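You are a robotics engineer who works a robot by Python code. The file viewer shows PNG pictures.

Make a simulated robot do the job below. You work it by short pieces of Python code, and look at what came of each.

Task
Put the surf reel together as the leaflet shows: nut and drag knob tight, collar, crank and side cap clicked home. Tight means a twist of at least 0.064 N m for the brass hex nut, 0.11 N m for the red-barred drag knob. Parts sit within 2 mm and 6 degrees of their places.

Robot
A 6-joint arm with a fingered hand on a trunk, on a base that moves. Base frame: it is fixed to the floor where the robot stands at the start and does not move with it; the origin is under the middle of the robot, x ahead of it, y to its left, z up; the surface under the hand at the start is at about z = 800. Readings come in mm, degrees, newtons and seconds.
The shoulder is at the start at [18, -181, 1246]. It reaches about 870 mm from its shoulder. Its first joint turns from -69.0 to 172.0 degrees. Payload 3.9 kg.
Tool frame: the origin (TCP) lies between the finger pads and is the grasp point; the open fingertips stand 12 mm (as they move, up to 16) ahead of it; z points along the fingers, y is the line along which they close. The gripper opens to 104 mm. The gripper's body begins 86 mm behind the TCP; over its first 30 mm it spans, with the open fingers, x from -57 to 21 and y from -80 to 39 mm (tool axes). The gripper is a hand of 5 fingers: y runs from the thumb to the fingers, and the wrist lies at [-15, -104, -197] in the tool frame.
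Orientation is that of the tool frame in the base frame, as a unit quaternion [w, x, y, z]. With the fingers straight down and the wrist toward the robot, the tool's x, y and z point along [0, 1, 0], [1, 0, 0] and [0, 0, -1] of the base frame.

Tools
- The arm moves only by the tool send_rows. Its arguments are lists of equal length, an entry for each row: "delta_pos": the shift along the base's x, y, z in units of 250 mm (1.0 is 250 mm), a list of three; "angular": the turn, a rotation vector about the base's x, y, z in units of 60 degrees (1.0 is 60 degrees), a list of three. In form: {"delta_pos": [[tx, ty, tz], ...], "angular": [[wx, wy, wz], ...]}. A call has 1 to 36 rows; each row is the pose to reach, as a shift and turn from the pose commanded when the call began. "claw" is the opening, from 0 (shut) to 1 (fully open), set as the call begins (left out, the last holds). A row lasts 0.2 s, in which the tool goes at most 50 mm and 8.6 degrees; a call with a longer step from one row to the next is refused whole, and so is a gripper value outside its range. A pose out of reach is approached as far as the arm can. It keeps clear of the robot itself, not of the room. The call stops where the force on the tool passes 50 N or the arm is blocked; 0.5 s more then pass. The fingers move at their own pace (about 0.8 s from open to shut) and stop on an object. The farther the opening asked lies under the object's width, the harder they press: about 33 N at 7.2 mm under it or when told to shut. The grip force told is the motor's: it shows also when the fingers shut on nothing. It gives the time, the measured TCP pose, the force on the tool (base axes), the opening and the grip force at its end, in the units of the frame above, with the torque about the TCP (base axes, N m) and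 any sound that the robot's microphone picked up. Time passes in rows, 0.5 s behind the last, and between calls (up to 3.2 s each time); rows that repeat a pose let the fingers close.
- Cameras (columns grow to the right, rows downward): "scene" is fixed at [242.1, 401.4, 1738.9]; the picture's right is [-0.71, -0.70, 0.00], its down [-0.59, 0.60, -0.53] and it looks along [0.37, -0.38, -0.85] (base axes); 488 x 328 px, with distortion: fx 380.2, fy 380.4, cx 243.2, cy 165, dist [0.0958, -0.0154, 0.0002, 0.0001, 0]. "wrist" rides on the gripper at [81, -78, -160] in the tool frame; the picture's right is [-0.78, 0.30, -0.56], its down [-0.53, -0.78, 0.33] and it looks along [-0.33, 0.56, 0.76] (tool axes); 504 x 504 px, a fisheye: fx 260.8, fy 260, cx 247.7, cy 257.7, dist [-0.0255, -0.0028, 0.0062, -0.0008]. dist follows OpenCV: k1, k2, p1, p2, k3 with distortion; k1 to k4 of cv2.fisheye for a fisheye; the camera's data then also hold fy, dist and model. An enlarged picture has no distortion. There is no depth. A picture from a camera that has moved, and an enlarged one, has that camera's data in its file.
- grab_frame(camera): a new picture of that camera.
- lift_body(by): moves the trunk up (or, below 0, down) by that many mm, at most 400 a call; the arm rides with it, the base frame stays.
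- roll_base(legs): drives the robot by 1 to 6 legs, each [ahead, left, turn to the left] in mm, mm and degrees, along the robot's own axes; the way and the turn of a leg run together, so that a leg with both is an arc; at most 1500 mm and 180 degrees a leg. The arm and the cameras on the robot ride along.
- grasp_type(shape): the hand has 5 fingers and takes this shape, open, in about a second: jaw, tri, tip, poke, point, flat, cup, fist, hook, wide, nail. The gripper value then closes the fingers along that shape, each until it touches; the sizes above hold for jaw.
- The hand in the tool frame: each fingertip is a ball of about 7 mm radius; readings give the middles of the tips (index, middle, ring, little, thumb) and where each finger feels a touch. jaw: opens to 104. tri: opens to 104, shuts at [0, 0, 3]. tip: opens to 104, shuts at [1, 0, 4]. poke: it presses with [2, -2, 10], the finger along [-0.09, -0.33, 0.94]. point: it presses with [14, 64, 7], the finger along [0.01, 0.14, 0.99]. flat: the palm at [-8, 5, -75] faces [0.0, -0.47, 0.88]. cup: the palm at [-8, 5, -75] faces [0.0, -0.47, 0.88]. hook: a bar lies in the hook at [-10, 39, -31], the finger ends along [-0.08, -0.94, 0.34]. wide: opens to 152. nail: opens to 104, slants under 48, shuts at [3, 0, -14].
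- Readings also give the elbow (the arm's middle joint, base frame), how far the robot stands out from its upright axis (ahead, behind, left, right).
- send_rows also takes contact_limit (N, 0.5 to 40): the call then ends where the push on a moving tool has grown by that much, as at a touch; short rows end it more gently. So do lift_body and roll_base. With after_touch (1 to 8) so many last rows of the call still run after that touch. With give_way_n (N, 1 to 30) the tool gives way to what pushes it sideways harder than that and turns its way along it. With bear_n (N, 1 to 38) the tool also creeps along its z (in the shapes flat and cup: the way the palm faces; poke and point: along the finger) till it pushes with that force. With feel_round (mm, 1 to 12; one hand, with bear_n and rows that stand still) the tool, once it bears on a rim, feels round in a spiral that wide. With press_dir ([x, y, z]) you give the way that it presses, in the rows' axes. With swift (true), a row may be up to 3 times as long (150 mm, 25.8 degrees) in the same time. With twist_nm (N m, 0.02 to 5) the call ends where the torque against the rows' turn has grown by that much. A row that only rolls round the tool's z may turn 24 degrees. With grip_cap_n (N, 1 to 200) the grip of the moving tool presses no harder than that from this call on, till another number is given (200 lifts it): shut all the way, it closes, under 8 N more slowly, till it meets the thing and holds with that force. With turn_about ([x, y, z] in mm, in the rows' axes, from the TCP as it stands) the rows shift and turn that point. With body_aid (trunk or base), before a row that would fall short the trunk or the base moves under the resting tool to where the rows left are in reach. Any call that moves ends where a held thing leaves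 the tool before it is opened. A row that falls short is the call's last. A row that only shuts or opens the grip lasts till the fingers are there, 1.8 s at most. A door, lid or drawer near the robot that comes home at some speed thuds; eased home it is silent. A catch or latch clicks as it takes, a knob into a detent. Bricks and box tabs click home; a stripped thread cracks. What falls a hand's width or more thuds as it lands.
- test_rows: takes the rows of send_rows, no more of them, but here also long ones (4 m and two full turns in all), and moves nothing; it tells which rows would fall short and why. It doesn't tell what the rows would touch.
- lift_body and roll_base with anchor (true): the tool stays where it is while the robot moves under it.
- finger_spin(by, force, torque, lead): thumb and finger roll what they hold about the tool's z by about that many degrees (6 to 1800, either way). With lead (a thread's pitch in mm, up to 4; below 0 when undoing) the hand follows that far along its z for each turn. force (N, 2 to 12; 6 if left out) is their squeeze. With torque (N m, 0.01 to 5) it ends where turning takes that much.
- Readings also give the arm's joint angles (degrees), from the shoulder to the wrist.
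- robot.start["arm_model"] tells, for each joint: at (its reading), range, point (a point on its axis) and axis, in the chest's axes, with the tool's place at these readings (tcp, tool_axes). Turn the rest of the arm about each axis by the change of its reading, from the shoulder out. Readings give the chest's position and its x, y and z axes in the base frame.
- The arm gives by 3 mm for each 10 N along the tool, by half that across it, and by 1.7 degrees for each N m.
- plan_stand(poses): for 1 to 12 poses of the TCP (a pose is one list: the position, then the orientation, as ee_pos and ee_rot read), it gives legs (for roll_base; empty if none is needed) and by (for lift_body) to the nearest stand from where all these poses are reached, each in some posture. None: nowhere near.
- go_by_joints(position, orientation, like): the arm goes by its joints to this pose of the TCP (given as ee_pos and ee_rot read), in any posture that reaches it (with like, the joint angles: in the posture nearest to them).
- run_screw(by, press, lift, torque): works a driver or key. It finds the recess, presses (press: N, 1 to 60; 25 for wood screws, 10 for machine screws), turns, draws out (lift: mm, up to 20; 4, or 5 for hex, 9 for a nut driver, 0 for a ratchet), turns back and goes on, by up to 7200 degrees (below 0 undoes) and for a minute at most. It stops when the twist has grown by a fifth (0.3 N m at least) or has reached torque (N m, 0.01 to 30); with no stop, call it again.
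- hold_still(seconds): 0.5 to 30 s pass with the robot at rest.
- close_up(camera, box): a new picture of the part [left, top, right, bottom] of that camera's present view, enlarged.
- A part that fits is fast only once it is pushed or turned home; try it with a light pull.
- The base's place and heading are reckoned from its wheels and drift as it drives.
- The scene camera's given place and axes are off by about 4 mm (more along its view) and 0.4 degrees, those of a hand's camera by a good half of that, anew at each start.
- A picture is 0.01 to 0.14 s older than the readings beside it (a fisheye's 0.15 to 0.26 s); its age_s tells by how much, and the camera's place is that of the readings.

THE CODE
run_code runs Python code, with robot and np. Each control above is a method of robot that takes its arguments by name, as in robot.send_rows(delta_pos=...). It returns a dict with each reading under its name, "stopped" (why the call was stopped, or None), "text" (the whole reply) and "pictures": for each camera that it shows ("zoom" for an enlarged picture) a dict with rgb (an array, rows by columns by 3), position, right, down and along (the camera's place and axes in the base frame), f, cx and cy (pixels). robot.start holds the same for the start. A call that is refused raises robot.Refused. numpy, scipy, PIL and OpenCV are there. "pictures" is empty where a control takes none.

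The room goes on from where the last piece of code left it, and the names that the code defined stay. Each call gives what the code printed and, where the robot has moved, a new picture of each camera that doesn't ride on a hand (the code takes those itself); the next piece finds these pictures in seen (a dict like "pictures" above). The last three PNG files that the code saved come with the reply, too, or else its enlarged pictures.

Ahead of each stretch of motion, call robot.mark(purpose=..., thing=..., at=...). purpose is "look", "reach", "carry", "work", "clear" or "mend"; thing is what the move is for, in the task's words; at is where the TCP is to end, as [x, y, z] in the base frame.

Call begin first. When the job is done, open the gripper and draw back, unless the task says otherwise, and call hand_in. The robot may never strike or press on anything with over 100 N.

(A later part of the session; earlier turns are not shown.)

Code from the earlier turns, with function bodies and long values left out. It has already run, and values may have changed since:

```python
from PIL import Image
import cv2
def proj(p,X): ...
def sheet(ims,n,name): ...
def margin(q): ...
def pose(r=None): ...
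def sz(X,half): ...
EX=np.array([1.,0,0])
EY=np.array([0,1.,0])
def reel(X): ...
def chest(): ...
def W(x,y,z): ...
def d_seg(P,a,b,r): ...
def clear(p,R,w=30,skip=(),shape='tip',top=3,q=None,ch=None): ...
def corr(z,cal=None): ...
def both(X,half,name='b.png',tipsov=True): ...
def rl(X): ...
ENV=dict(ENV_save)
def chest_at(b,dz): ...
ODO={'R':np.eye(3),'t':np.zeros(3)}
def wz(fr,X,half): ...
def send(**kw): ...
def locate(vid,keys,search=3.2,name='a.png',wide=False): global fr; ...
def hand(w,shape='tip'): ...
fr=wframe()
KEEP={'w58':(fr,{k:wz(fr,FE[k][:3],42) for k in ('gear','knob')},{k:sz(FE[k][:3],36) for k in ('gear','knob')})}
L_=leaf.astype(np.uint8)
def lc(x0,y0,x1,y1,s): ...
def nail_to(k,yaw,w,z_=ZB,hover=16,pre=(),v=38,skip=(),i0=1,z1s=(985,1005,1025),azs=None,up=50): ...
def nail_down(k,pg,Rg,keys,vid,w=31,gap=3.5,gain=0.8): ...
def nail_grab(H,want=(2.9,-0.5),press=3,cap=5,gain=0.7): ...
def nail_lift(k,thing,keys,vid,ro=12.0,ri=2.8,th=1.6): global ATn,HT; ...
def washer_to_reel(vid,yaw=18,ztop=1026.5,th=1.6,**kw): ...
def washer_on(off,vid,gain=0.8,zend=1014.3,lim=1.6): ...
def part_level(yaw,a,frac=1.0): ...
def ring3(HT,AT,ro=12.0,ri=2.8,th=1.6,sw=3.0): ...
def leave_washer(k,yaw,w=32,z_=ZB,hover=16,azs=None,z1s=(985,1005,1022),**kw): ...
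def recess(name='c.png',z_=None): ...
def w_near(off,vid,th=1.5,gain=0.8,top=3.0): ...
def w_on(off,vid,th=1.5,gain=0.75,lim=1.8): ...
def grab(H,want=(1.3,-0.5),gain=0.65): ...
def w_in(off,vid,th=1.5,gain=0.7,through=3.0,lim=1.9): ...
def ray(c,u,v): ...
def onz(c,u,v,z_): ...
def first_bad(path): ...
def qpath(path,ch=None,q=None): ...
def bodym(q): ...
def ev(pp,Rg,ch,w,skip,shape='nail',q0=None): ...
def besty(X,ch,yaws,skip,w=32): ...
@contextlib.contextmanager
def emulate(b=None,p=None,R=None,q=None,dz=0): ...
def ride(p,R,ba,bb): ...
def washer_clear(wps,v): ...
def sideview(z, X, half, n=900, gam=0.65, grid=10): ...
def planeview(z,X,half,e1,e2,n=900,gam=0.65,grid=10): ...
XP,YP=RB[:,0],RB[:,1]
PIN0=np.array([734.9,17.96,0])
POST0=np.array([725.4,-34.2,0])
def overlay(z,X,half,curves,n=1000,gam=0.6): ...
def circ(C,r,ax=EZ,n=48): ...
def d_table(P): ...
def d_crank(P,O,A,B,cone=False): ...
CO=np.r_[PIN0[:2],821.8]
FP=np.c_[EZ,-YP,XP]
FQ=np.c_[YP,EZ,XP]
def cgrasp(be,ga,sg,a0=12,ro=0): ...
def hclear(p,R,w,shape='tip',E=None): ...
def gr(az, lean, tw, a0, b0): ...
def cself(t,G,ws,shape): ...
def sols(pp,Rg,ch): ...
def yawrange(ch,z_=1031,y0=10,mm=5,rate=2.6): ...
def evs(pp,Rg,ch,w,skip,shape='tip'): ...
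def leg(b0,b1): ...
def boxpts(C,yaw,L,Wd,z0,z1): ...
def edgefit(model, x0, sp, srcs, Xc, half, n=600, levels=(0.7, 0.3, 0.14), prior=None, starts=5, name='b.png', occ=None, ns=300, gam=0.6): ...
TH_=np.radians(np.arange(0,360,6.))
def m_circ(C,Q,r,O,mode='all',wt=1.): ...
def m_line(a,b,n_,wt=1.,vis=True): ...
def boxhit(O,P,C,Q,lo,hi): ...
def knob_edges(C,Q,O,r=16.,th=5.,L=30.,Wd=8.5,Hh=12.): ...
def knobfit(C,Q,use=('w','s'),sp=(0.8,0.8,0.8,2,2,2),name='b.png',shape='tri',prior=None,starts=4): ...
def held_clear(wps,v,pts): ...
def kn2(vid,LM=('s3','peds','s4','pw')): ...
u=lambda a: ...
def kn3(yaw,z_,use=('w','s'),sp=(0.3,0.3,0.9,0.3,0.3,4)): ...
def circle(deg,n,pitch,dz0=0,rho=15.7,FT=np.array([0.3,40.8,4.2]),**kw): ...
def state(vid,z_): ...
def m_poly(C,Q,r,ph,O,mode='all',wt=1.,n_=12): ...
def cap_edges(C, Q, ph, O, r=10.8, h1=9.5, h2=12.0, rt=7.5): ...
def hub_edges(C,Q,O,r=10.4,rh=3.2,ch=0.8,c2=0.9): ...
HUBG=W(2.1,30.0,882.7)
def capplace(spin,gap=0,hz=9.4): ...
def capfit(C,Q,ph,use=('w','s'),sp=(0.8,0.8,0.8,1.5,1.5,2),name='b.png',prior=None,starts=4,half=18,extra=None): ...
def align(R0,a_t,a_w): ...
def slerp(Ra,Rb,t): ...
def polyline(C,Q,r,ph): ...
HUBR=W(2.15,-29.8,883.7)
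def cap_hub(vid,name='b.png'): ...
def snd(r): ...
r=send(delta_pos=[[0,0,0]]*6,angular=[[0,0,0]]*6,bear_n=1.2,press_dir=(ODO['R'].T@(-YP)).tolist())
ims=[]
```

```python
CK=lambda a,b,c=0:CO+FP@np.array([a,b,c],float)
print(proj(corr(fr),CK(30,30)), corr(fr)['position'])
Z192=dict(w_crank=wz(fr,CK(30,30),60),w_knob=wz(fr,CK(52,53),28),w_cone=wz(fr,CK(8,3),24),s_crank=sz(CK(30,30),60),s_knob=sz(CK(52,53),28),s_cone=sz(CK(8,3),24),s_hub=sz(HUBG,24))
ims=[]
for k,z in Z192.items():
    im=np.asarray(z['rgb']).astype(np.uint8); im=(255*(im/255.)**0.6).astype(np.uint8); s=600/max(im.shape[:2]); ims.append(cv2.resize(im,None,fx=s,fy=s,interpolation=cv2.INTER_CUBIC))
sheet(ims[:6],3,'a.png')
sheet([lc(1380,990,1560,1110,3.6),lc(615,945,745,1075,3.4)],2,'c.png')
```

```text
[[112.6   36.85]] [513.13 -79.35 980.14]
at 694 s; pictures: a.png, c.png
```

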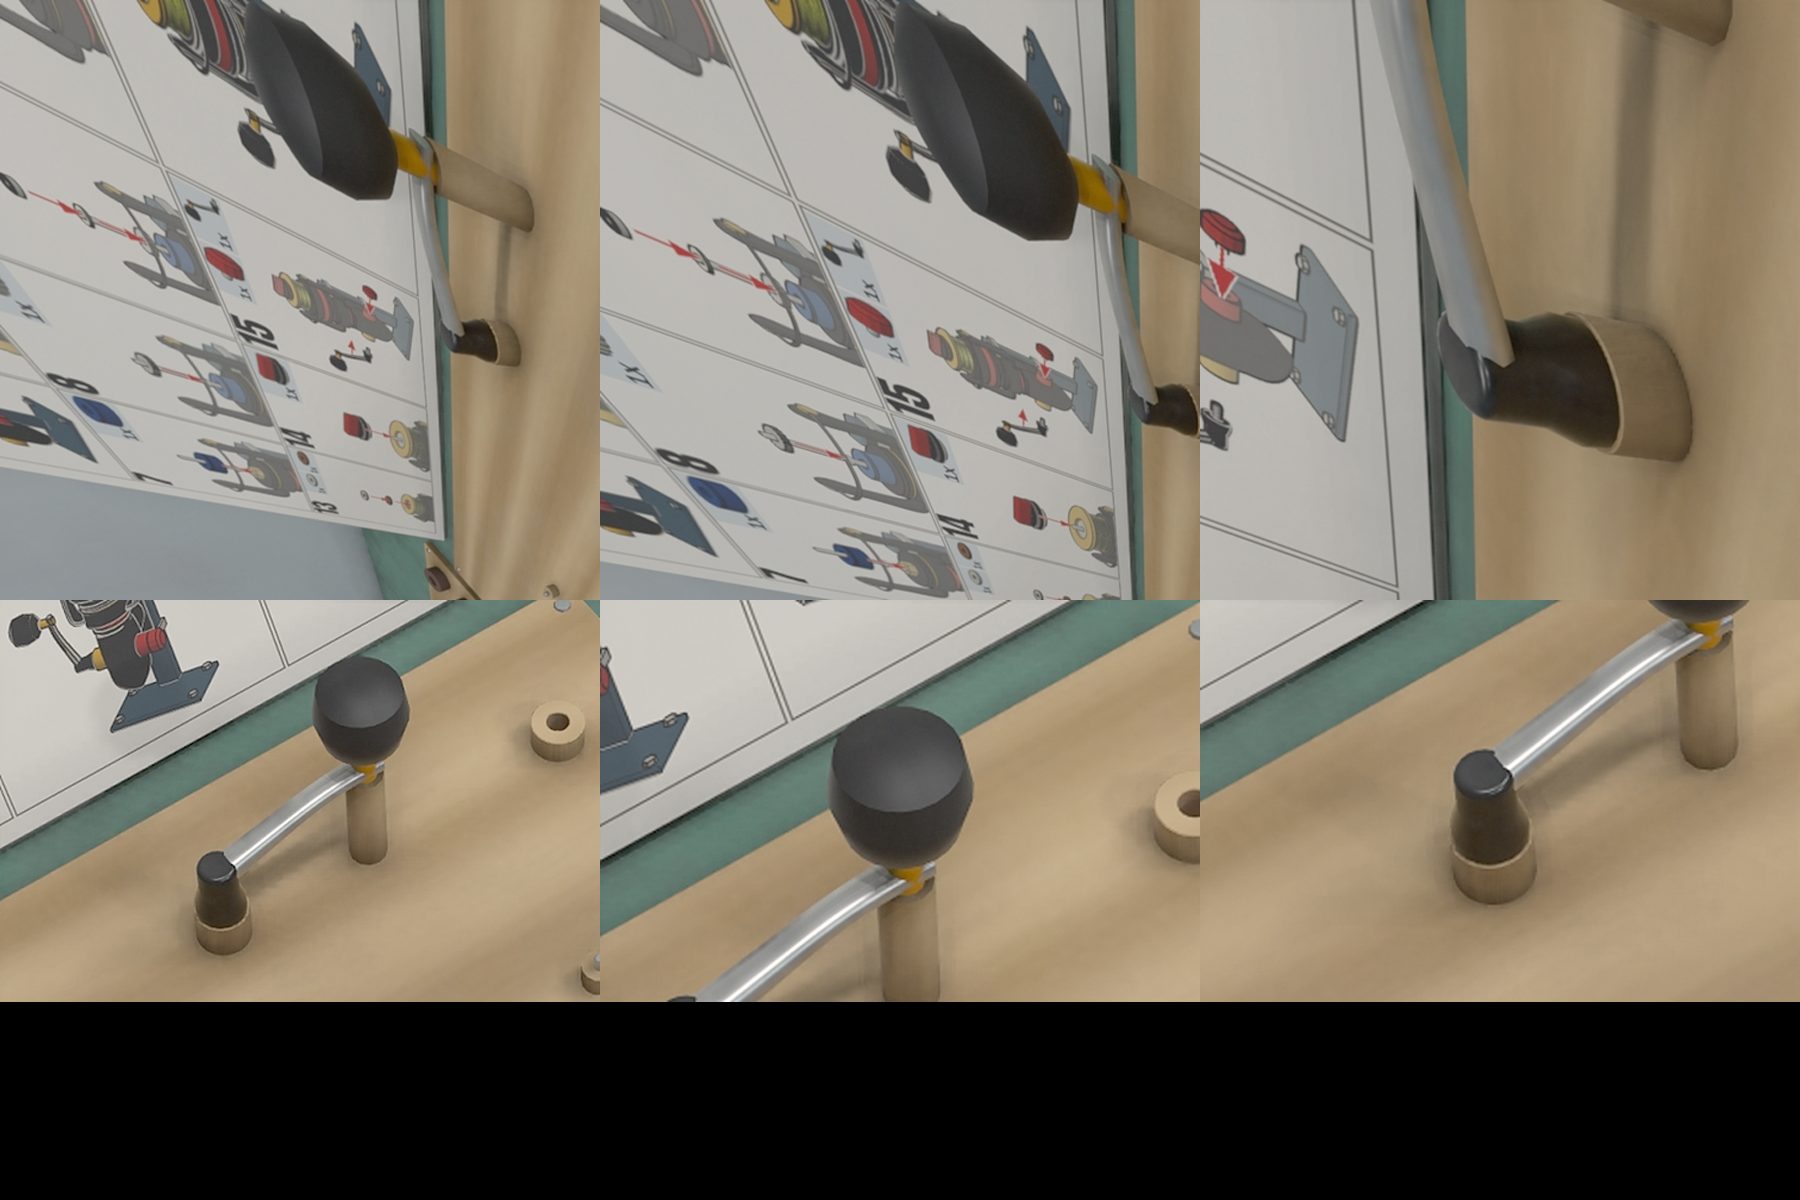

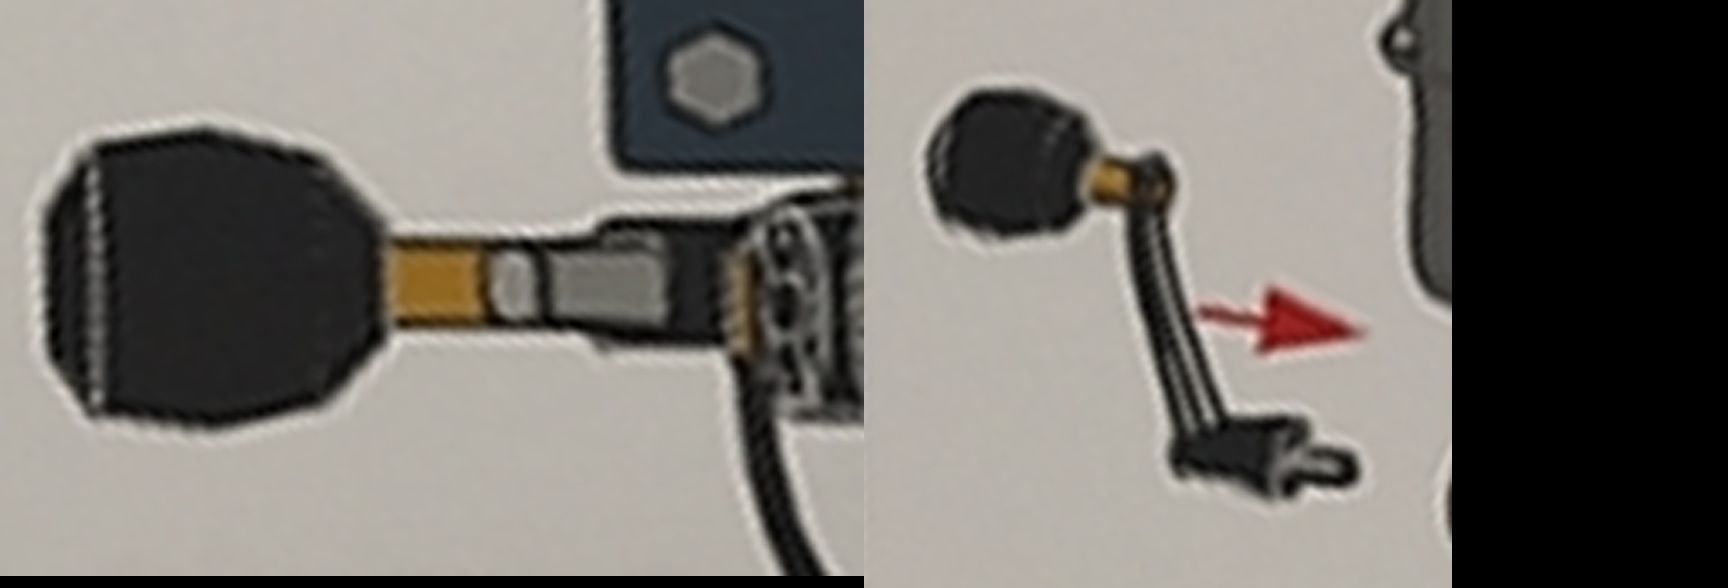

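```python
def m_rev(C,Q,prof,O,crease=(),wt=1.,ends=(True,True),dens=0.6):
    # surface of revolution about Q[:,2]; prof [(h,r)] rising in h
    out=[]; prof=np.array(prof,float); A=Q[:,2]; rad=np.cos(TH_)[:,None]*Q[:,0]+np.sin(TH_)[:,None]*Q[:,1]; tan=-np.sin(TH_)[:,None]*Q[:,0]+np.cos(TH_)[:,None]*Q[:,1]
    N=[(0.,-1.)]+[tuple(np.array([prof[i+1,0]-prof[i,0],prof[i,1]-prof[i+1,1]])/np.linalg.norm(prof[i+1]-prof[i])) for i in range(len(prof)-1)]+[(0.,1.)]
    for i,(h,r_) in enumerate(prof):
        P=C+A*h+r_*rad; to=O-P; to/=np.linalg.norm(to,axis=1)[:,None]; f0=N[i][0]*(rad*to).sum(1)+N[i][1]*(to@A); f1=N[i+1][0]*(rad*to).sum(1)+N[i+1][1]*(to@A)
        m=(f0*f1<0)|((f0>0)&(f1>0)&(i in crease))
        if (i==0 and not ends[0]) or (i==len(prof)-1 and not ends[1]): m[:]=False
        out.append([P,tan,wt,m])
    d=O-C; dx,dy,dz=d@Q; rho=np.hypot(dx,dy); ph=np.arctan2(dy,dx)
    for i in range(len(prof)-1):
        nr,nh=N[i+1]; cs=(prof[i,1]*nr-(dz-prof[i,0])*nh)/(nr*rho+1e-9); ok=abs(cs)<0.98; al=np.arccos(np.clip(cs,-1,1))
        for s_ in (1,-1):
            e=np.cos(ph+s_*al)*Q[:,0]+np.sin(ph+s_*al)*Q[:,1]; a_=C+A*prof[i,0]+e*prof[i,1]; b_=C+A*prof[i+1,0]+e*prof[i+1,1]
            out.append(m_line(a_+(b_-a_)*0.12,b_-(b_-a_)*0.12,5,wt,ok))
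    return out
KPROF=np.array([(0,6.3),(5.6,11.7),(16.8,14),(27.3,12),(31.7,7)])
QA=lambda F:np.c_[F[:,1],F[:,2],F[:,0]]
srcs=[KEEP['w162'][1]['crank'],Z192['s_knob'],KEEP['w185'][1]['crank'],Z192['w_knob']]
def kmod(x,O):
    pr=KPROF*[x[3],x[4]]; return m_rev(CK(x[0],x[1],x[2]),QA(FP),pr,O,crease=(3,))
xk=edgefit(kmod,[40,53,0,1,1],[2,1.5,1.5,0.04,0.04],srcs,CK(55,53),24,name='a.png',starts=4)
```

```text
edgefit [41.19 52.91  0.59  0.89  1.07] score 386.6
at 694 s; pictures: a.png
```

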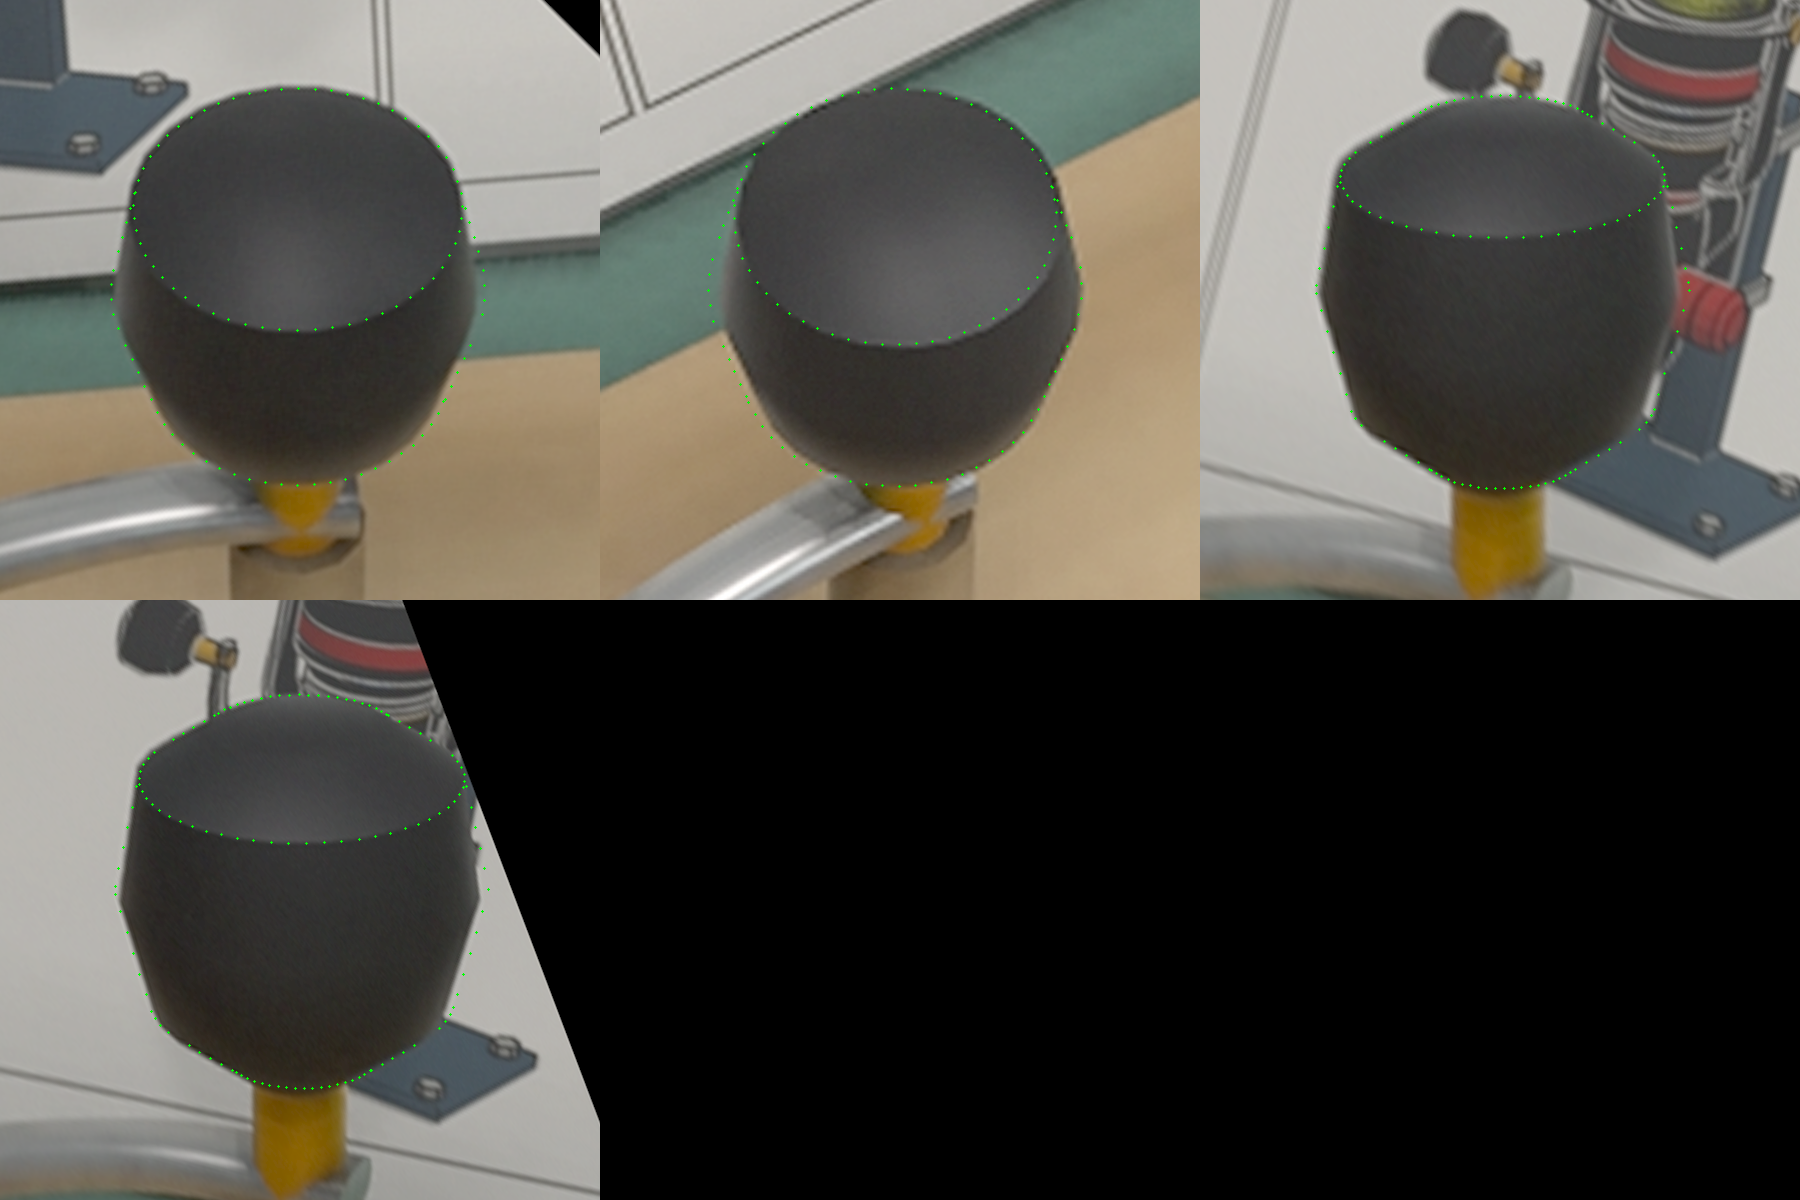

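```python
def kmod2(x,O): return m_rev(CK(0,x[0],x[1]),QA(FP),x[2:].reshape(5,2),O,crease=(3,))
x0=np.r_[52.9,0.5,41.2,6,46,12,55.7,14.3,65.5,12.9,69.4,7]
xk=edgefit(kmod2,x0,[0.3,0.3,0.6,0.6,0.6,0.4,0.6,0.3,0.3,0.2,0.4,0.6],srcs,CK(55,53),24,name='a.png',starts=2,levels=(0.4,0.22,0.12),ns=100)
srcs2=[KEEP['w162'][1]['cone'],Z192['s_cone'],KEEP['w185'][1]['cone'],Z192['w_cone'],KEEP['w161'][1]['cone']]
CPROF=np.array([(0,7.8),(4,7.8),(12,5.9),(19.3,5.8),(20.5,4.8)])
ims=[overlay(s_,CK(8,0),20,[np.vstack([e[0][e[3]] for e in m_rev(CO,QA(FP),CPROF,corr(s_)['position'],crease=(3,))])],n=600) for s_ in srcs2]
sheet(ims,3,'b.png')
```

```text
edgefit [52.91  0.09 40.71  5.96 45.99 11.89 55.82 14.36 65.88 12.96 69.42  7.48] score 432.3
at 694 s; pictures: a.png, b.png
```

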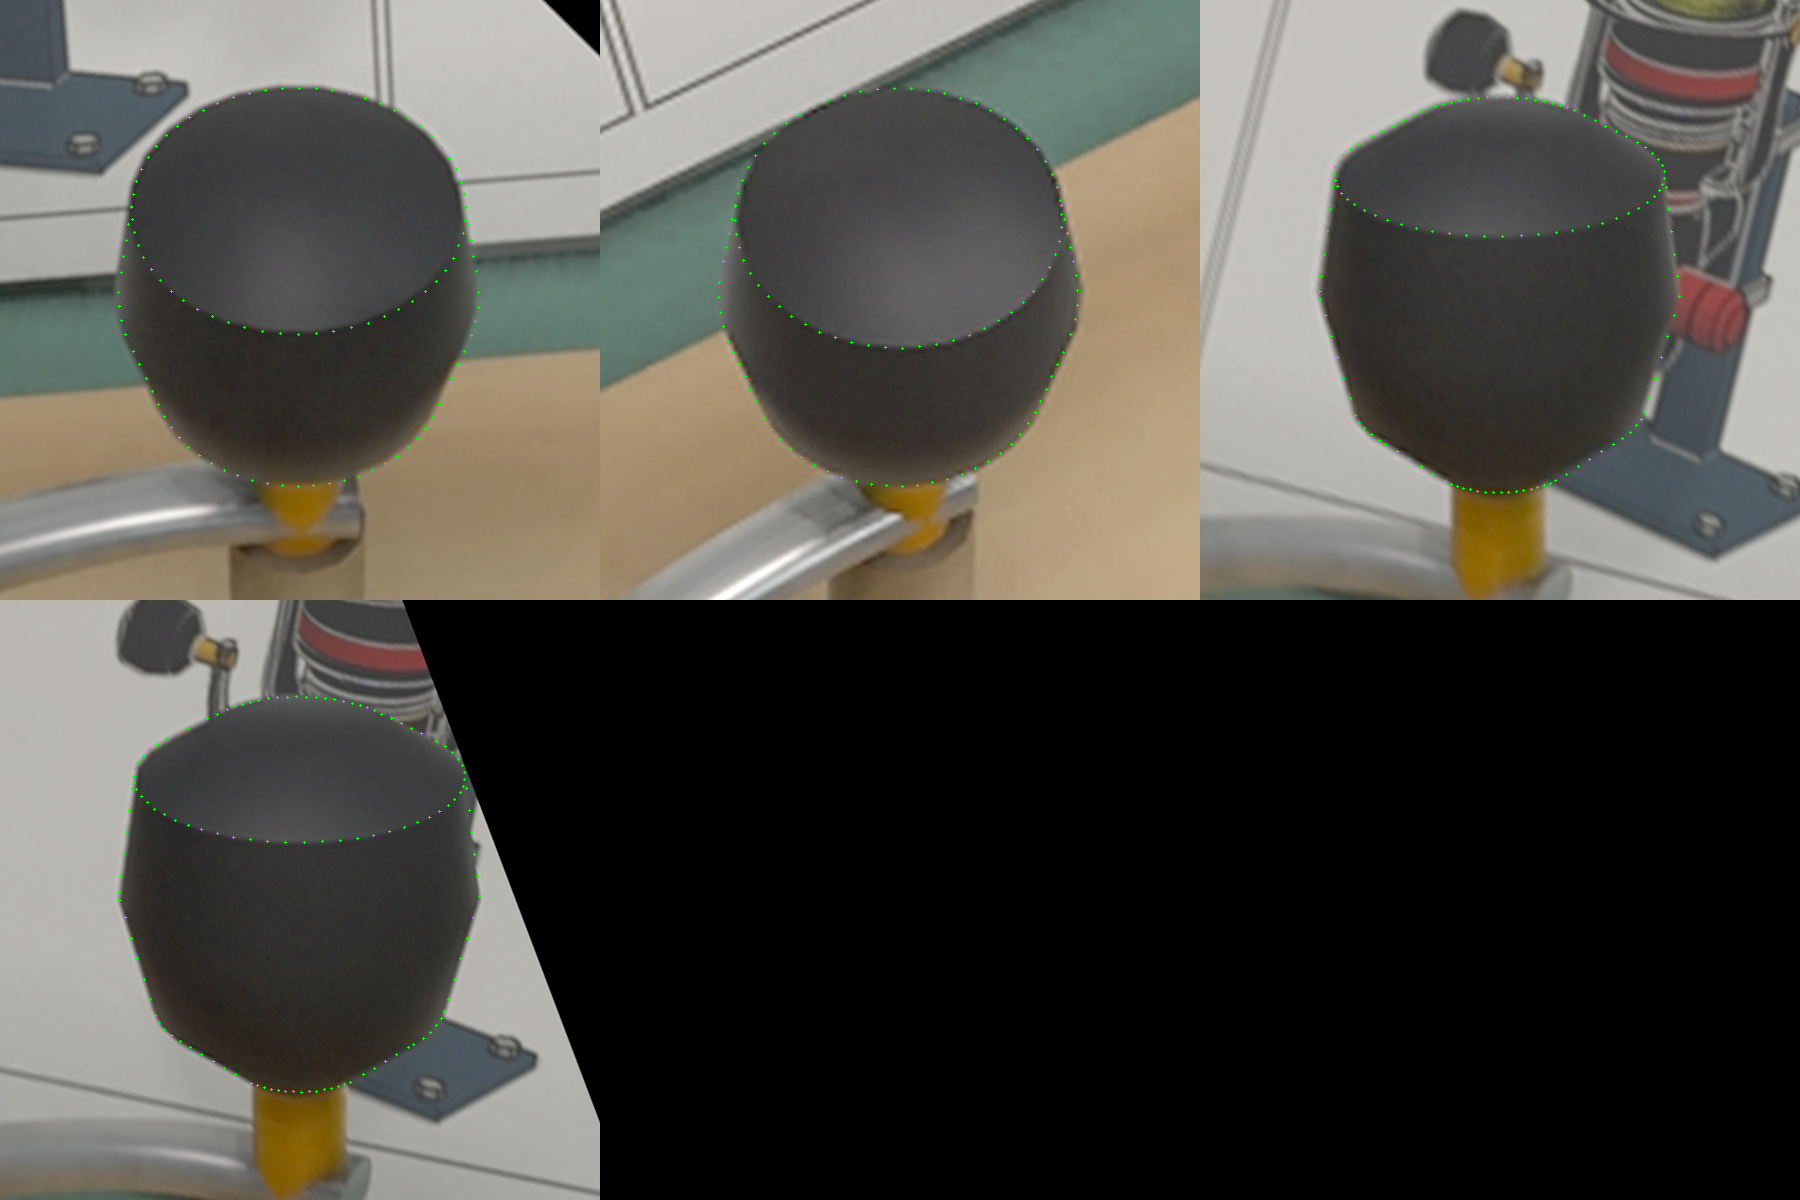

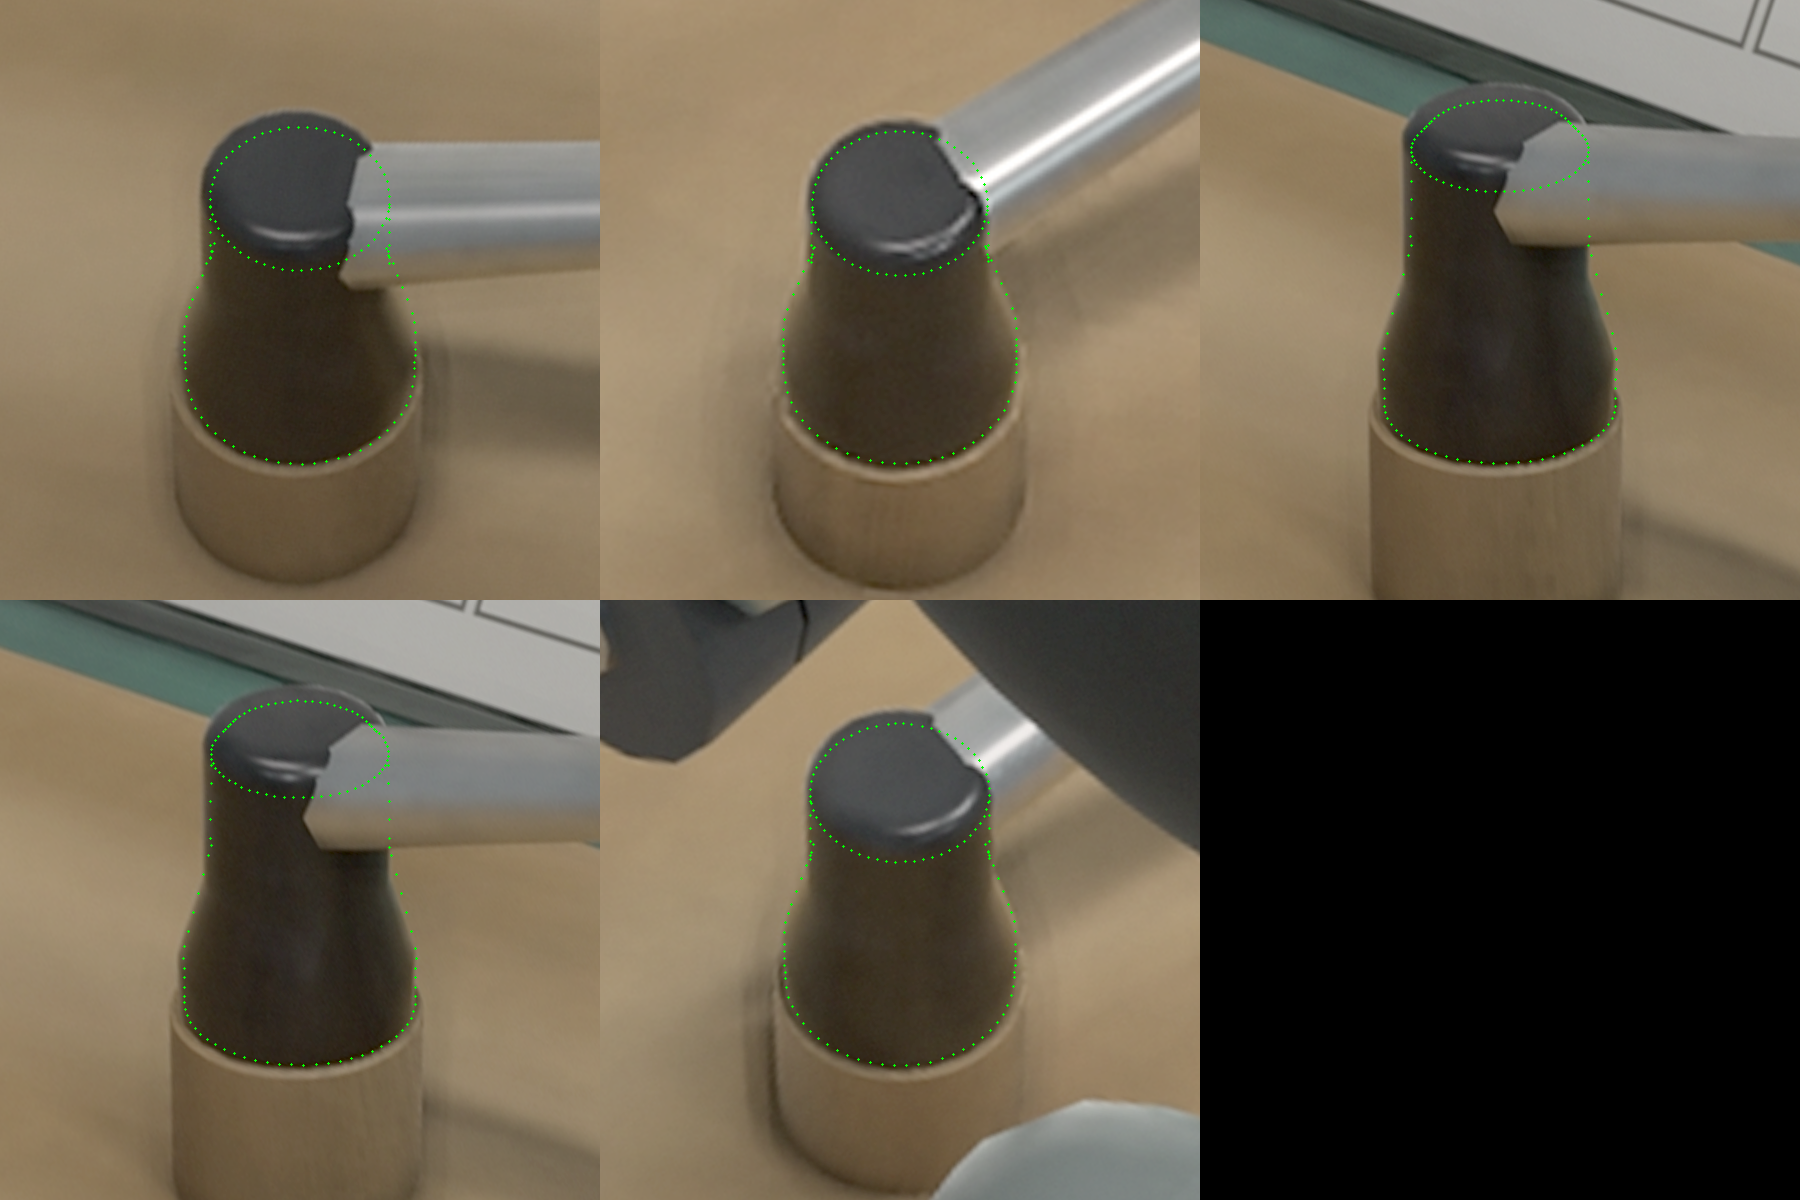

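```python
KPROF=xk[2:].reshape(5,2).copy(); KB=52.9
def cmod(x,O): return m_rev(CK(0,x[0],x[1]),QA(FP),[(x[2],x[3]),(x[4],x[3]),(x[5],x[6]),(x[7],x[6]),(x[8],x[9])],O,crease=())
xc=edgefit(cmod,[-0.2,0,-0.1,7.95,4,11.5,6.0,20.3,21.7,5],[0.2,0.2,0.2,0.1,0.6,0.6,0.15,0.5,0.5,0.4],srcs2,CK(8,0),20,name='b.png',starts=2,levels=(0.4,0.22,0.12),ns=100,occ=lambda O,P:((P-CO)@FP[:,1]>2)&((P-CO)@FP[:,0]>12))
HUBG=W(2.1,30.0,883.5)
def kg(az,lean,tw,a0=55.8):
    return gr(az,lean,tw,a0,KB)
def d_crank_noknob(P,O,A,B):
    f=lambda a,b:O+A*a+B*b
    d=np.minimum(d_seg(P,f(17.5,6),f(27.5,36),4.5),d_seg(P,f(27.5,36),f(30.5,55),4.5))
    return np.minimum(np.minimum(d,d_seg(P,f(30,53),f(41,53),4)),d_seg(P,f(2,0),f(16,0),7))
def ev2(pp,Rg,ch,w,skip,shape='tip'):
    o=[(-99,-99,-99,-99,None)]
    for q in sols(pp,Rg,ch):
        m,b_,c=margin(q).min(),bodym(q),clear(pp,Rg,w,skip,shape,1,q,ch)[0]; o.append((round(min(m,2*b_,0.6*c[0]),1),round(m),round(b_),c,np.round(q).astype(int).tolist()))
    return max(o,key=lambda x:x[0])
import time; t0=time.time(); ch=chest(); res=[]
for az in range(-180,180,30):
    for lean in range(-90,91,30):
        t,G=kg(az,lean,0)
        hp=hclear(CO+FP@t,FP@G,40,'tip',{k:v for k,v in ENV.items() if k!='crank'}); hq=hclear(HUBG+FQ@t,FQ@G,40,'tip',{k:v for k,v in ENV.items() if k!='crank'})
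        if min(hp[0],hq[0])<3: continue
        a=ev2(CO+FP@t,FP@G,ch,36,('crank',)); b=ev2(HUBG+FQ@t,FQ@G,ch,36,('crank',))
        print(az,lean,hp,hq,'|',a,'|',b)
print(time.time()-t0)
```

```text
edgefit [-0.21 -0.17 -0.26  7.82  2.96 10.2   6.06 20.23 21.43  5.46] score 434.1
-180 -30 (47.9, 'leaflet', 'wrist') (43.8, 'rotor_on', 'fing0') | (-99, -99, -99, -99, None) | (-99, -99, -99, -99, None)
-180 0 (56.7, 'leaflet', 'thumb') (43.7, 'rotor_on', 'fing0') | (-99, -99, -99, -99, None) | (-99, -99, -99, -99, None)
-150 0 (58.9, 'leaflet', 'cam') (15.6, 'board', 'wrist') | (-99, -99, -99, -99, None) | (-99, -99, -99, -99, None)
-60 30 (58.0, 'spool_on', 'wrist') (12.4, 'rod', 'cam') | (-4.0, 43, 29, (-6.7, 'rotor_on', 'forearm'), [27, 20, 50, -27, -57, 116]) | (-99, -99, -99, -99, None)
-60 60 (34.9, 'rotor_on', 'wrist') (33.1, 'rotor_on', 'curl3') | (np.float64(15.6), 16, 40, (33.6, 'rotor_on', 'wristj'), [14, 31, 66, 148, 41, -37]) | (np.float64(-10.2), 8, -5, (33.1, 'rotor_on', 'curl3'), [14, -15, 48, -122, -82, 104])
-30 30 (60.6, 'leaflet', 'fing0') (30.7, 'rod', 'cam') | (28.1, 51, 37, (46.9, 'rotor_on', 'wristj'), [20, 28, 60, 1, -42, 80]) | (np.float64(-14.2), 6, -7, (30.7, 'rod', 'cam'), [39, -17, 16, -96, -100, 75])
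-30 60 (37.2, 'capsock', 'curl3') (25.9, 'rotor_on', 'curl3') | (-99, -99, -99, -99, None) | (np.float64(-20.1), 3, -10, (25.9, 'rotor_on', 'curl3'), [13, -20, 68, -93, -71, 65])
0 0 (57.4, 'leaflet', 'fing0') (22.1, 'board', 'cam') | (35.5, 46, 35, (59.1, 'leaflet', 'fing0'), [33, 26, 48, 3, -52, 31]) | (-99, -99, -99, -99, None)
0 30 (57.2, 'leaflet', 'fing0') (34.5, 'rod', 'cam') | (35.3, 50, 45, (58.9, 'leaflet', 'fing0'), [26, 36, 52, 48, -39, 21]) | (np.float64(-10.3), 8, -5, (34.5, 'rod', 'cam'), [35, -15, 60, 101, 99, -164])
0 60 (38.7, 'capsock', 'curl3') (27.9, 'rotor_on', 'curl3') | (-99, -99, -99, -99, None) | (np.float64(3.1), 10, 2, (27.9, 'rotor_on', 'curl3'), [23, -8, 91, 128, 96, -162])
30 -30 (31.6, 'post', 'cam') (41.1, 'rotor_on', 'thumb') | (5.4, 44, 30, (9.0, 'spool_on', 'forearm'), [30, 21, 50, -13, -45, 2]) | (-99, -99, -99, -99, None)
30 0 (60.3, 'leaflet', 'fing0') (3.7, 'rod', 'wrist') | (37.0, 44, 41, (61.7, 'board', 'thumb'), [35, 31, 46, 33, -50, -14]) | (-99, -99, -99, -99, None)
30 60 (13.7, 'leaflet', 'prox3') (36.2, 'rod', 'cam') | (-99, -99, -99, -99, None) | (np.float64(3.2), 3, 13, (36.2, 'rod', 'cam'), [40, 4, 67, 156, 112, -167])
60 -60 (44.8, 'hubs', 'cam') (38.4, 'rotor_on', 'thumb') | (13.8, 45, 32, (23.0, 'rotor_on', 'forearm'), [16, 22, 52, -47, -15, 5]) | (np.float64(-14.5), 6, -7, (38.3, 'rotor_on', 'thumb'), [21, -17, 38, -104, -76, -47])
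60 -30 (61.9, 'board', 'thumb') (38.4, 'rotor_on', 'thumb') | (37.1, 52, 39, (61.9, 'board', 'thumb'), [23, 29, 61, 26, -42, -43]) | (np.float64(-11.3), 8, -6, (21.7, 'rod', 'forearm'), [49, -15, 22, 101, 95, 138])
60 30 (30.5, 'leaflet', 'prox3') (4.1, 'rod', 'cam') | (-99, -99, -99, -99, None) | (-99, -99, -99, -99, None)
90 -60 (47.6, 'pedA', 'cam') (37.6, 'rotor_on', 'thumb') | (28.6, 59, 45, (47.6, 'pedA', 'cam'), [11, 36, 68, 72, -21, -111]) | (np.float64(-14.9), 6, -7, (37.6, 'rotor_on', 'thumb'), [17, -17, 84, 113, 83, 70])
90 -30 (61.9, 'board', 'thumb') (17.8, 'rod', 'wrist') | (37.1, 48, 46, (61.9, 'board', 'thumb'), [31, 37, 50, 65, -53, -95]) | (np.float64(-4.0), 11, -2, (9.7, 'rod', 'forearm'), [45, -12, 40, 121, 103, 105])
90 30 (30.9, 'leaflet', 'wrist') (21.1, 'rod', 'cam') | (-99, -99, -99, -99, None) | (-99, -99, -99, -99, None)
120 -60 (59.7, 'board', 'cam') (40.1, 'rotor_on', 'thumb') | (-99, -99, -99, -99, None) | (np.float64(4.3), 7, 2, (39.8, 'rotor_on', 'thumb'), [28, -7, 80, 142, 108, 55])
120 0 (61.7, 'board', 'thumb') (23.1, 'rod', 'cam') | (-99, -99, -99, -99, None) | (-99, -99, -99, -99, None)
150 -60 (59.7, 'board', 'cam') (43.2, 'rotor_on', 'fing0') | (-99, -99, -99, -99, None) | (-99, -99, -99, -99, None)
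150 -30 (59.7, 'leaflet', 'thumb') (27.5, 'rod', 'wrist') | (-99, -99, -99, -99, None) | (-99, -99, -99, -99, None)
150 0 (59.5, 'leaflet', 'thumb') (42.9, 'rotor_on', 'fing0') | (-99, -99, -99, -99, None) | (-99, -99, -99, -99, None)
150 30 (3.2, 'leaflet', 'wrist') (30.0, 'board', 'prox3') | (-99, -99, -99, -99, None) | (-99, -99, -99, -99, None)
4.337965488433838
at 694 s; pictures: b.png
```

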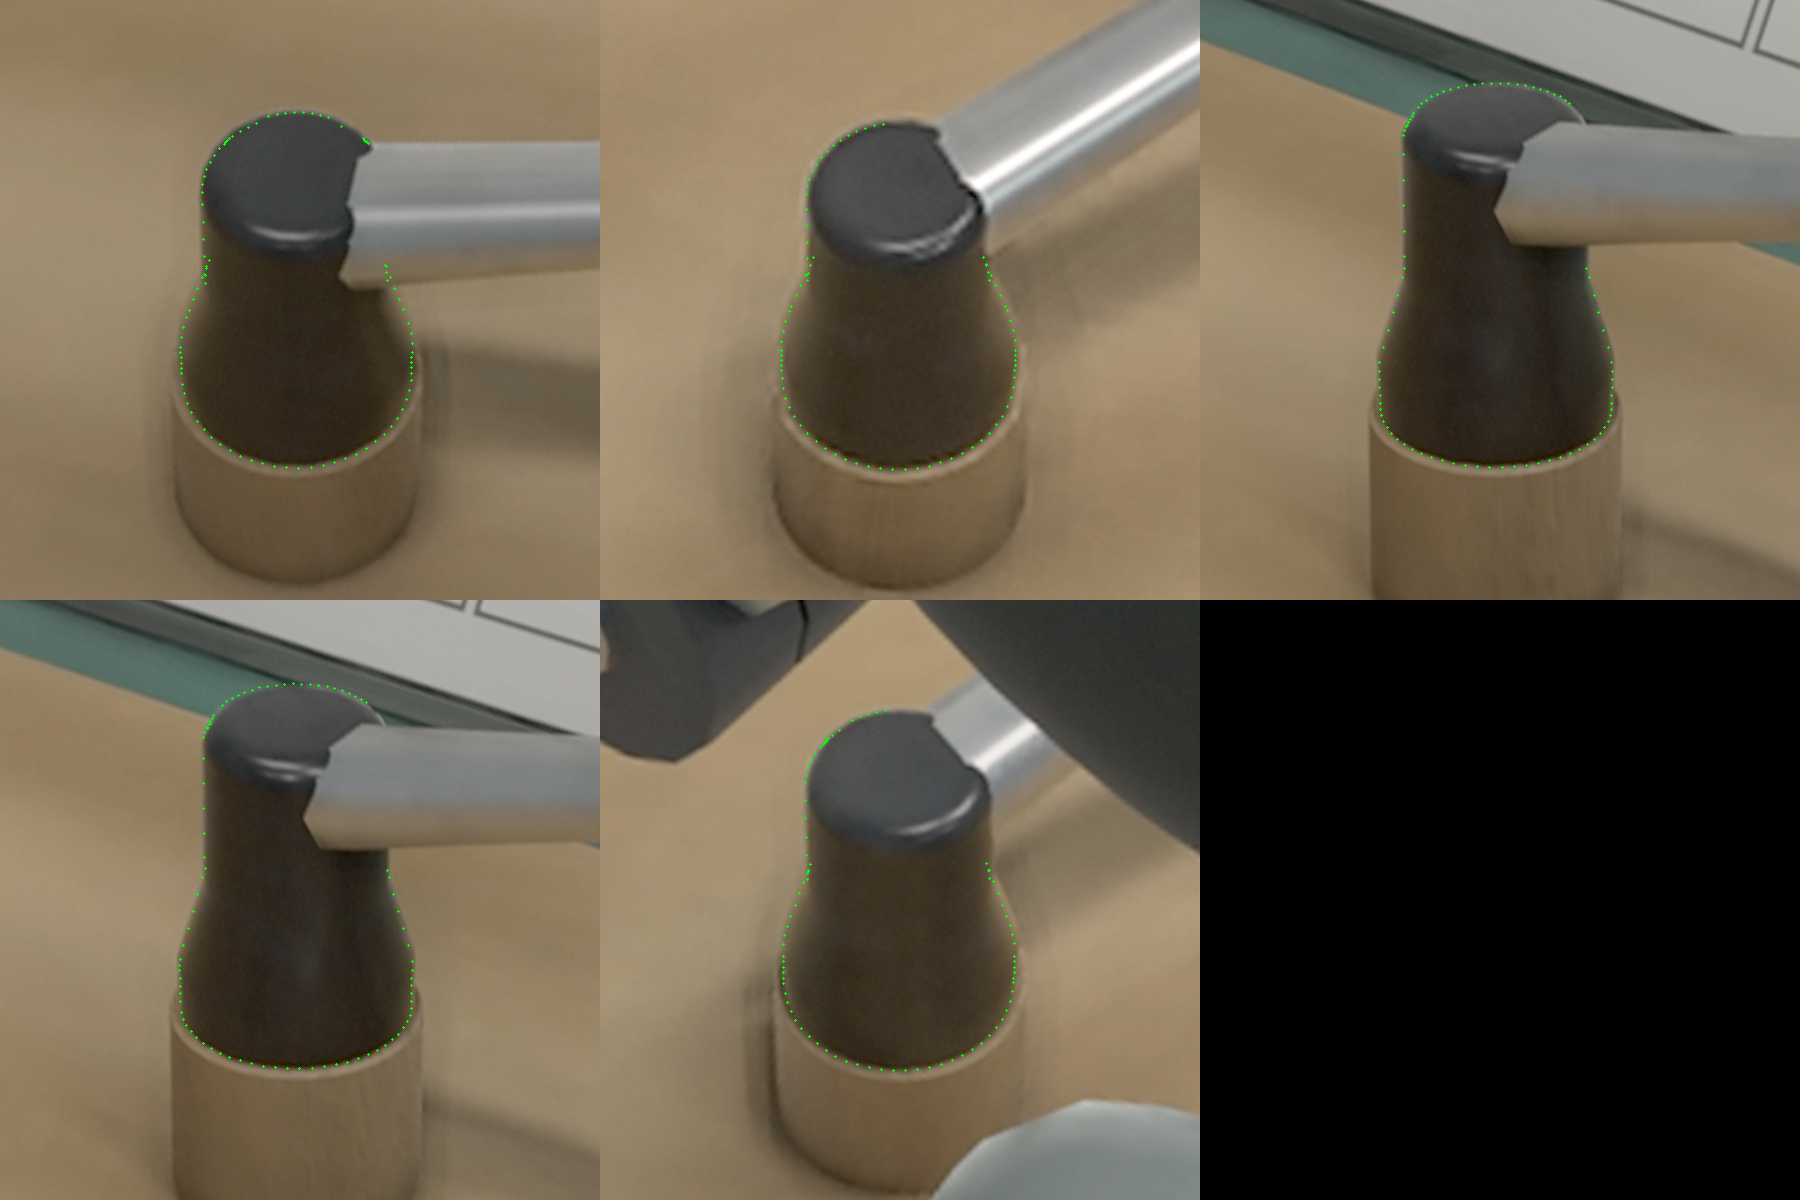

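```python
CPROF=np.array([(0,7.85),(3.2,7.85),(10.4,6.05),(20.4,6.05),(21.6,5.3)]); CO=CK(-0.2,-0.2,-0.15); KPROF[:,0]+=0.2; KB=53.1
ENV['cap_on']=lambda P:d_seg(P,HUBR-YP*1,HUBR-YP*6,11)
EN={k:v for k,v in ENV.items() if k!='crank'}
GS=[]
for az in range(-90,121,15):
    for lean in range(-75,76,15):
        t,G=kg(az,lean,0,56)
        hp=hclear(CO+FP@t,FP@G,40,'tip',EN); hq=hclear(HUBG+FQ@t,FQ@G,40,'tip',EN)
        C_,r_,l_=hand(36,'tip'); sc_=(d_crank_noknob(C_@G.T+t,np.zeros(3),EX,EY)-r_).min()
        if min(hp[0],hq[0])>15 and sc_>4: GS.append((az,lean))
print(len(GS))
t0=time.time(); RES=[]
def runst(b,GS,dz=0):
    ch=chest_at(b,dz); o=[]
    for az,lean in GS:
        t,G=kg(az,lean,0,56); a=ev2(CO+FP@t,FP@G,ch,36,('crank',))
        if a[0]<8: continue
        q=ev2(HUBG+FQ@t,FQ@G,ch,36,('crank',))
        o.append((min(a[0],q[0]),b,az,lean,a,q))
    return sorted(o,key=lambda x:-x[0])
for b in [(-40,230,30),(-40,230,45),(-40,230,60),(20,230,45)]:
    o=runst(b,GS); RES+=o
    for x in o[:4]: print(x)
    print(time.time()-t0)
```

```text
48
(np.float64(6.8), (-40, 230, 30), 90, -60, (28.6, 29, 53, (47.6, 'pedA', 'cam'), [18, 44, 49, 105, -29, -143]), (np.float64(6.8), 17, 3, (37.8, 'rotor_on', 'thumb'), [12, -6, 94, 125, 84, 65]))
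(np.float64(6.0), (-40, 230, 30), 90, -45, (37.1, 40, 52, (61.9, 'board', 'thumb'), [28, 43, 42, 86, -42, -121]), (np.float64(6.0), 16, 3, (37.8, 'rotor_on', 'thumb'), [22, -7, 80, 121, 94, 78]))
(np.float64(4.3), (-40, 230, 30), 75, -30, (37.1, 37, 49, (61.9, 'board', 'thumb'), [35, 40, 39, 64, -45, -90]), (np.float64(4.3), 16, 2, (31.8, 'rod', 'forearm'), [30, -7, 63, 112, 97, 104]))
(np.float64(4.0), (-40, 230, 30), -15, 45, (np.float64(32.0), 32, 51, (54.2, 'capsock', 'curl3'), [30, 42, 34, 79, -28, 7]), (np.float64(4.0), 13, 2, (41.0, 'rotor_on', 'thumb'), [17, -7, 91, 108, 87, -159]))
4.559926748275757
(np.float64(22.5), (-40, 230, 45), -15, 45, (32.5, 49, 59, (54.2, 'capsock', 'curl3'), [-7, 59, 51, 107, -13, 16]), (np.float64(22.5), 22, 12, (41.0, 'rotor_on', 'thumb'), [11, 2, 79, -65, -93, 43]))
(21.4, (-40, 230, 45), 60, -45, (21.4, 57, 49, (35.6, 'rotor_on', 'wristj'), [-9, 50, 62, 3, -15, 2]), (23.0, 24, 12, (38.4, 'rotor_on', 'thumb'), [11, 3, 83, 107, 91, 108]))
(np.float64(20.9), (-40, 230, 45), -30, 45, (np.float64(31.9), 32, 50, (54.5, 'capsock', 'curl3'), [-11, 51, 49, -13, -4, 140]), (np.float64(20.9), 21, 12, (40.6, 'rotor_on', 'thumb'), [6, 5, 99, 106, 94, -143]))
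(np.float64(19.5), (-40, 230, 45), 45, -30, (19.8, 61, 52, (33.0, 'spool_on', 'wristj'), [-3, 52, 63, 25, -31, -1]), (np.float64(19.5), 20, 10, (39.5, 'rotor_on', 'thumb'), [23, 0, 41, -78, -95, -24]))
8.75240707397461
(np.float64(20.4), (-40, 230, 60), 75, -60, (np.float64(20.4), 20, 63, (47.0, 'pedC', 'cam'), [-46, 65, 48, -105, -27, 136]), (np.float64(21.1), 24, 11, (37.8, 'rotor_on', 'thumb'), [-7, 11, 86, -55, -91, -70]))
(np.float64(19.8), (-40, 230, 60), 60, -60, (20.9, 24, 58, (34.9, 'cap_on', 'cam'), [-42, 60, 56, -63, -27, 94]), (np.float64(19.8), 27, 10, (38.5, 'rotor_on', 'thumb'), [-6, 10, 75, -69, -88, -55]))
(np.float64(16.6), (-40, 230, 60), -45, 60, (np.float64(16.6), 17, 63, (42.5, 'capsock', 'curl3'), [-43, 65, 66, 147, 36, 33]), (17.3, 22, 13, (28.9, 'rotor_on', 'curl3'), [-12, 14, 89, -72, -93, 82]))
(np.float64(16.4), (-40, 230, 60), 90, -60, (np.float64(19.1), 19, 59, (47.6, 'pedA', 'cam'), [-47, 61, 62, 70, 31, -55]), (np.float64(16.4), 16, 14, (37.8, 'rotor_on', 'thumb'), [-6, 14, 95, -38, -99, -82]))
13.531267166137695
(np.float64(13.7), (20, 230, 45), 45, -30, (27.7, 41, 57, (46.1, 'post', 'cam'), [-25, 59, 79, 11, -29, 29]), (np.float64(13.7), 15, 7, (39.5, 'rotor_on', 'thumb'), [11, -3, 81, 95, 100, 128]))
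(np.float64(13.5), (20, 230, 45), 0, 45, (np.float64(31.7), 32, 52, (55.9, 'capsock', 'curl3'), [-12, 53, 34, -20, 36, 131]), (np.float64(13.5), 13, 8, (40.2, 'rod', 'cam'), [8, -1, 90, -58, -102, 29]))
(np.float64(13.2), (20, 230, 45), 30, -30, (14.9, 50, 52, (24.9, 'spool_on', 'wristj'), [-16, 53, 78, 6, -45, 35]), (np.float64(13.2), 14, 7, (30.1, 'board', 'forearm'), [17, -3, 43, -90, -101, -11]))
(np.float64(12.1), (20, 230, 45), -15, 45, (32.5, 33, 67, (54.2, 'capsock', 'curl3'), [-33, 69, 71, 128, 5, 15]), (np.float64(12.1), 12, 6, (41.0, 'rotor_on', 'thumb'), [2, 4, 111, 114, 103, -158]))
17.50800323486328
at 694 s; pictures: none, as the robot has not moved
```

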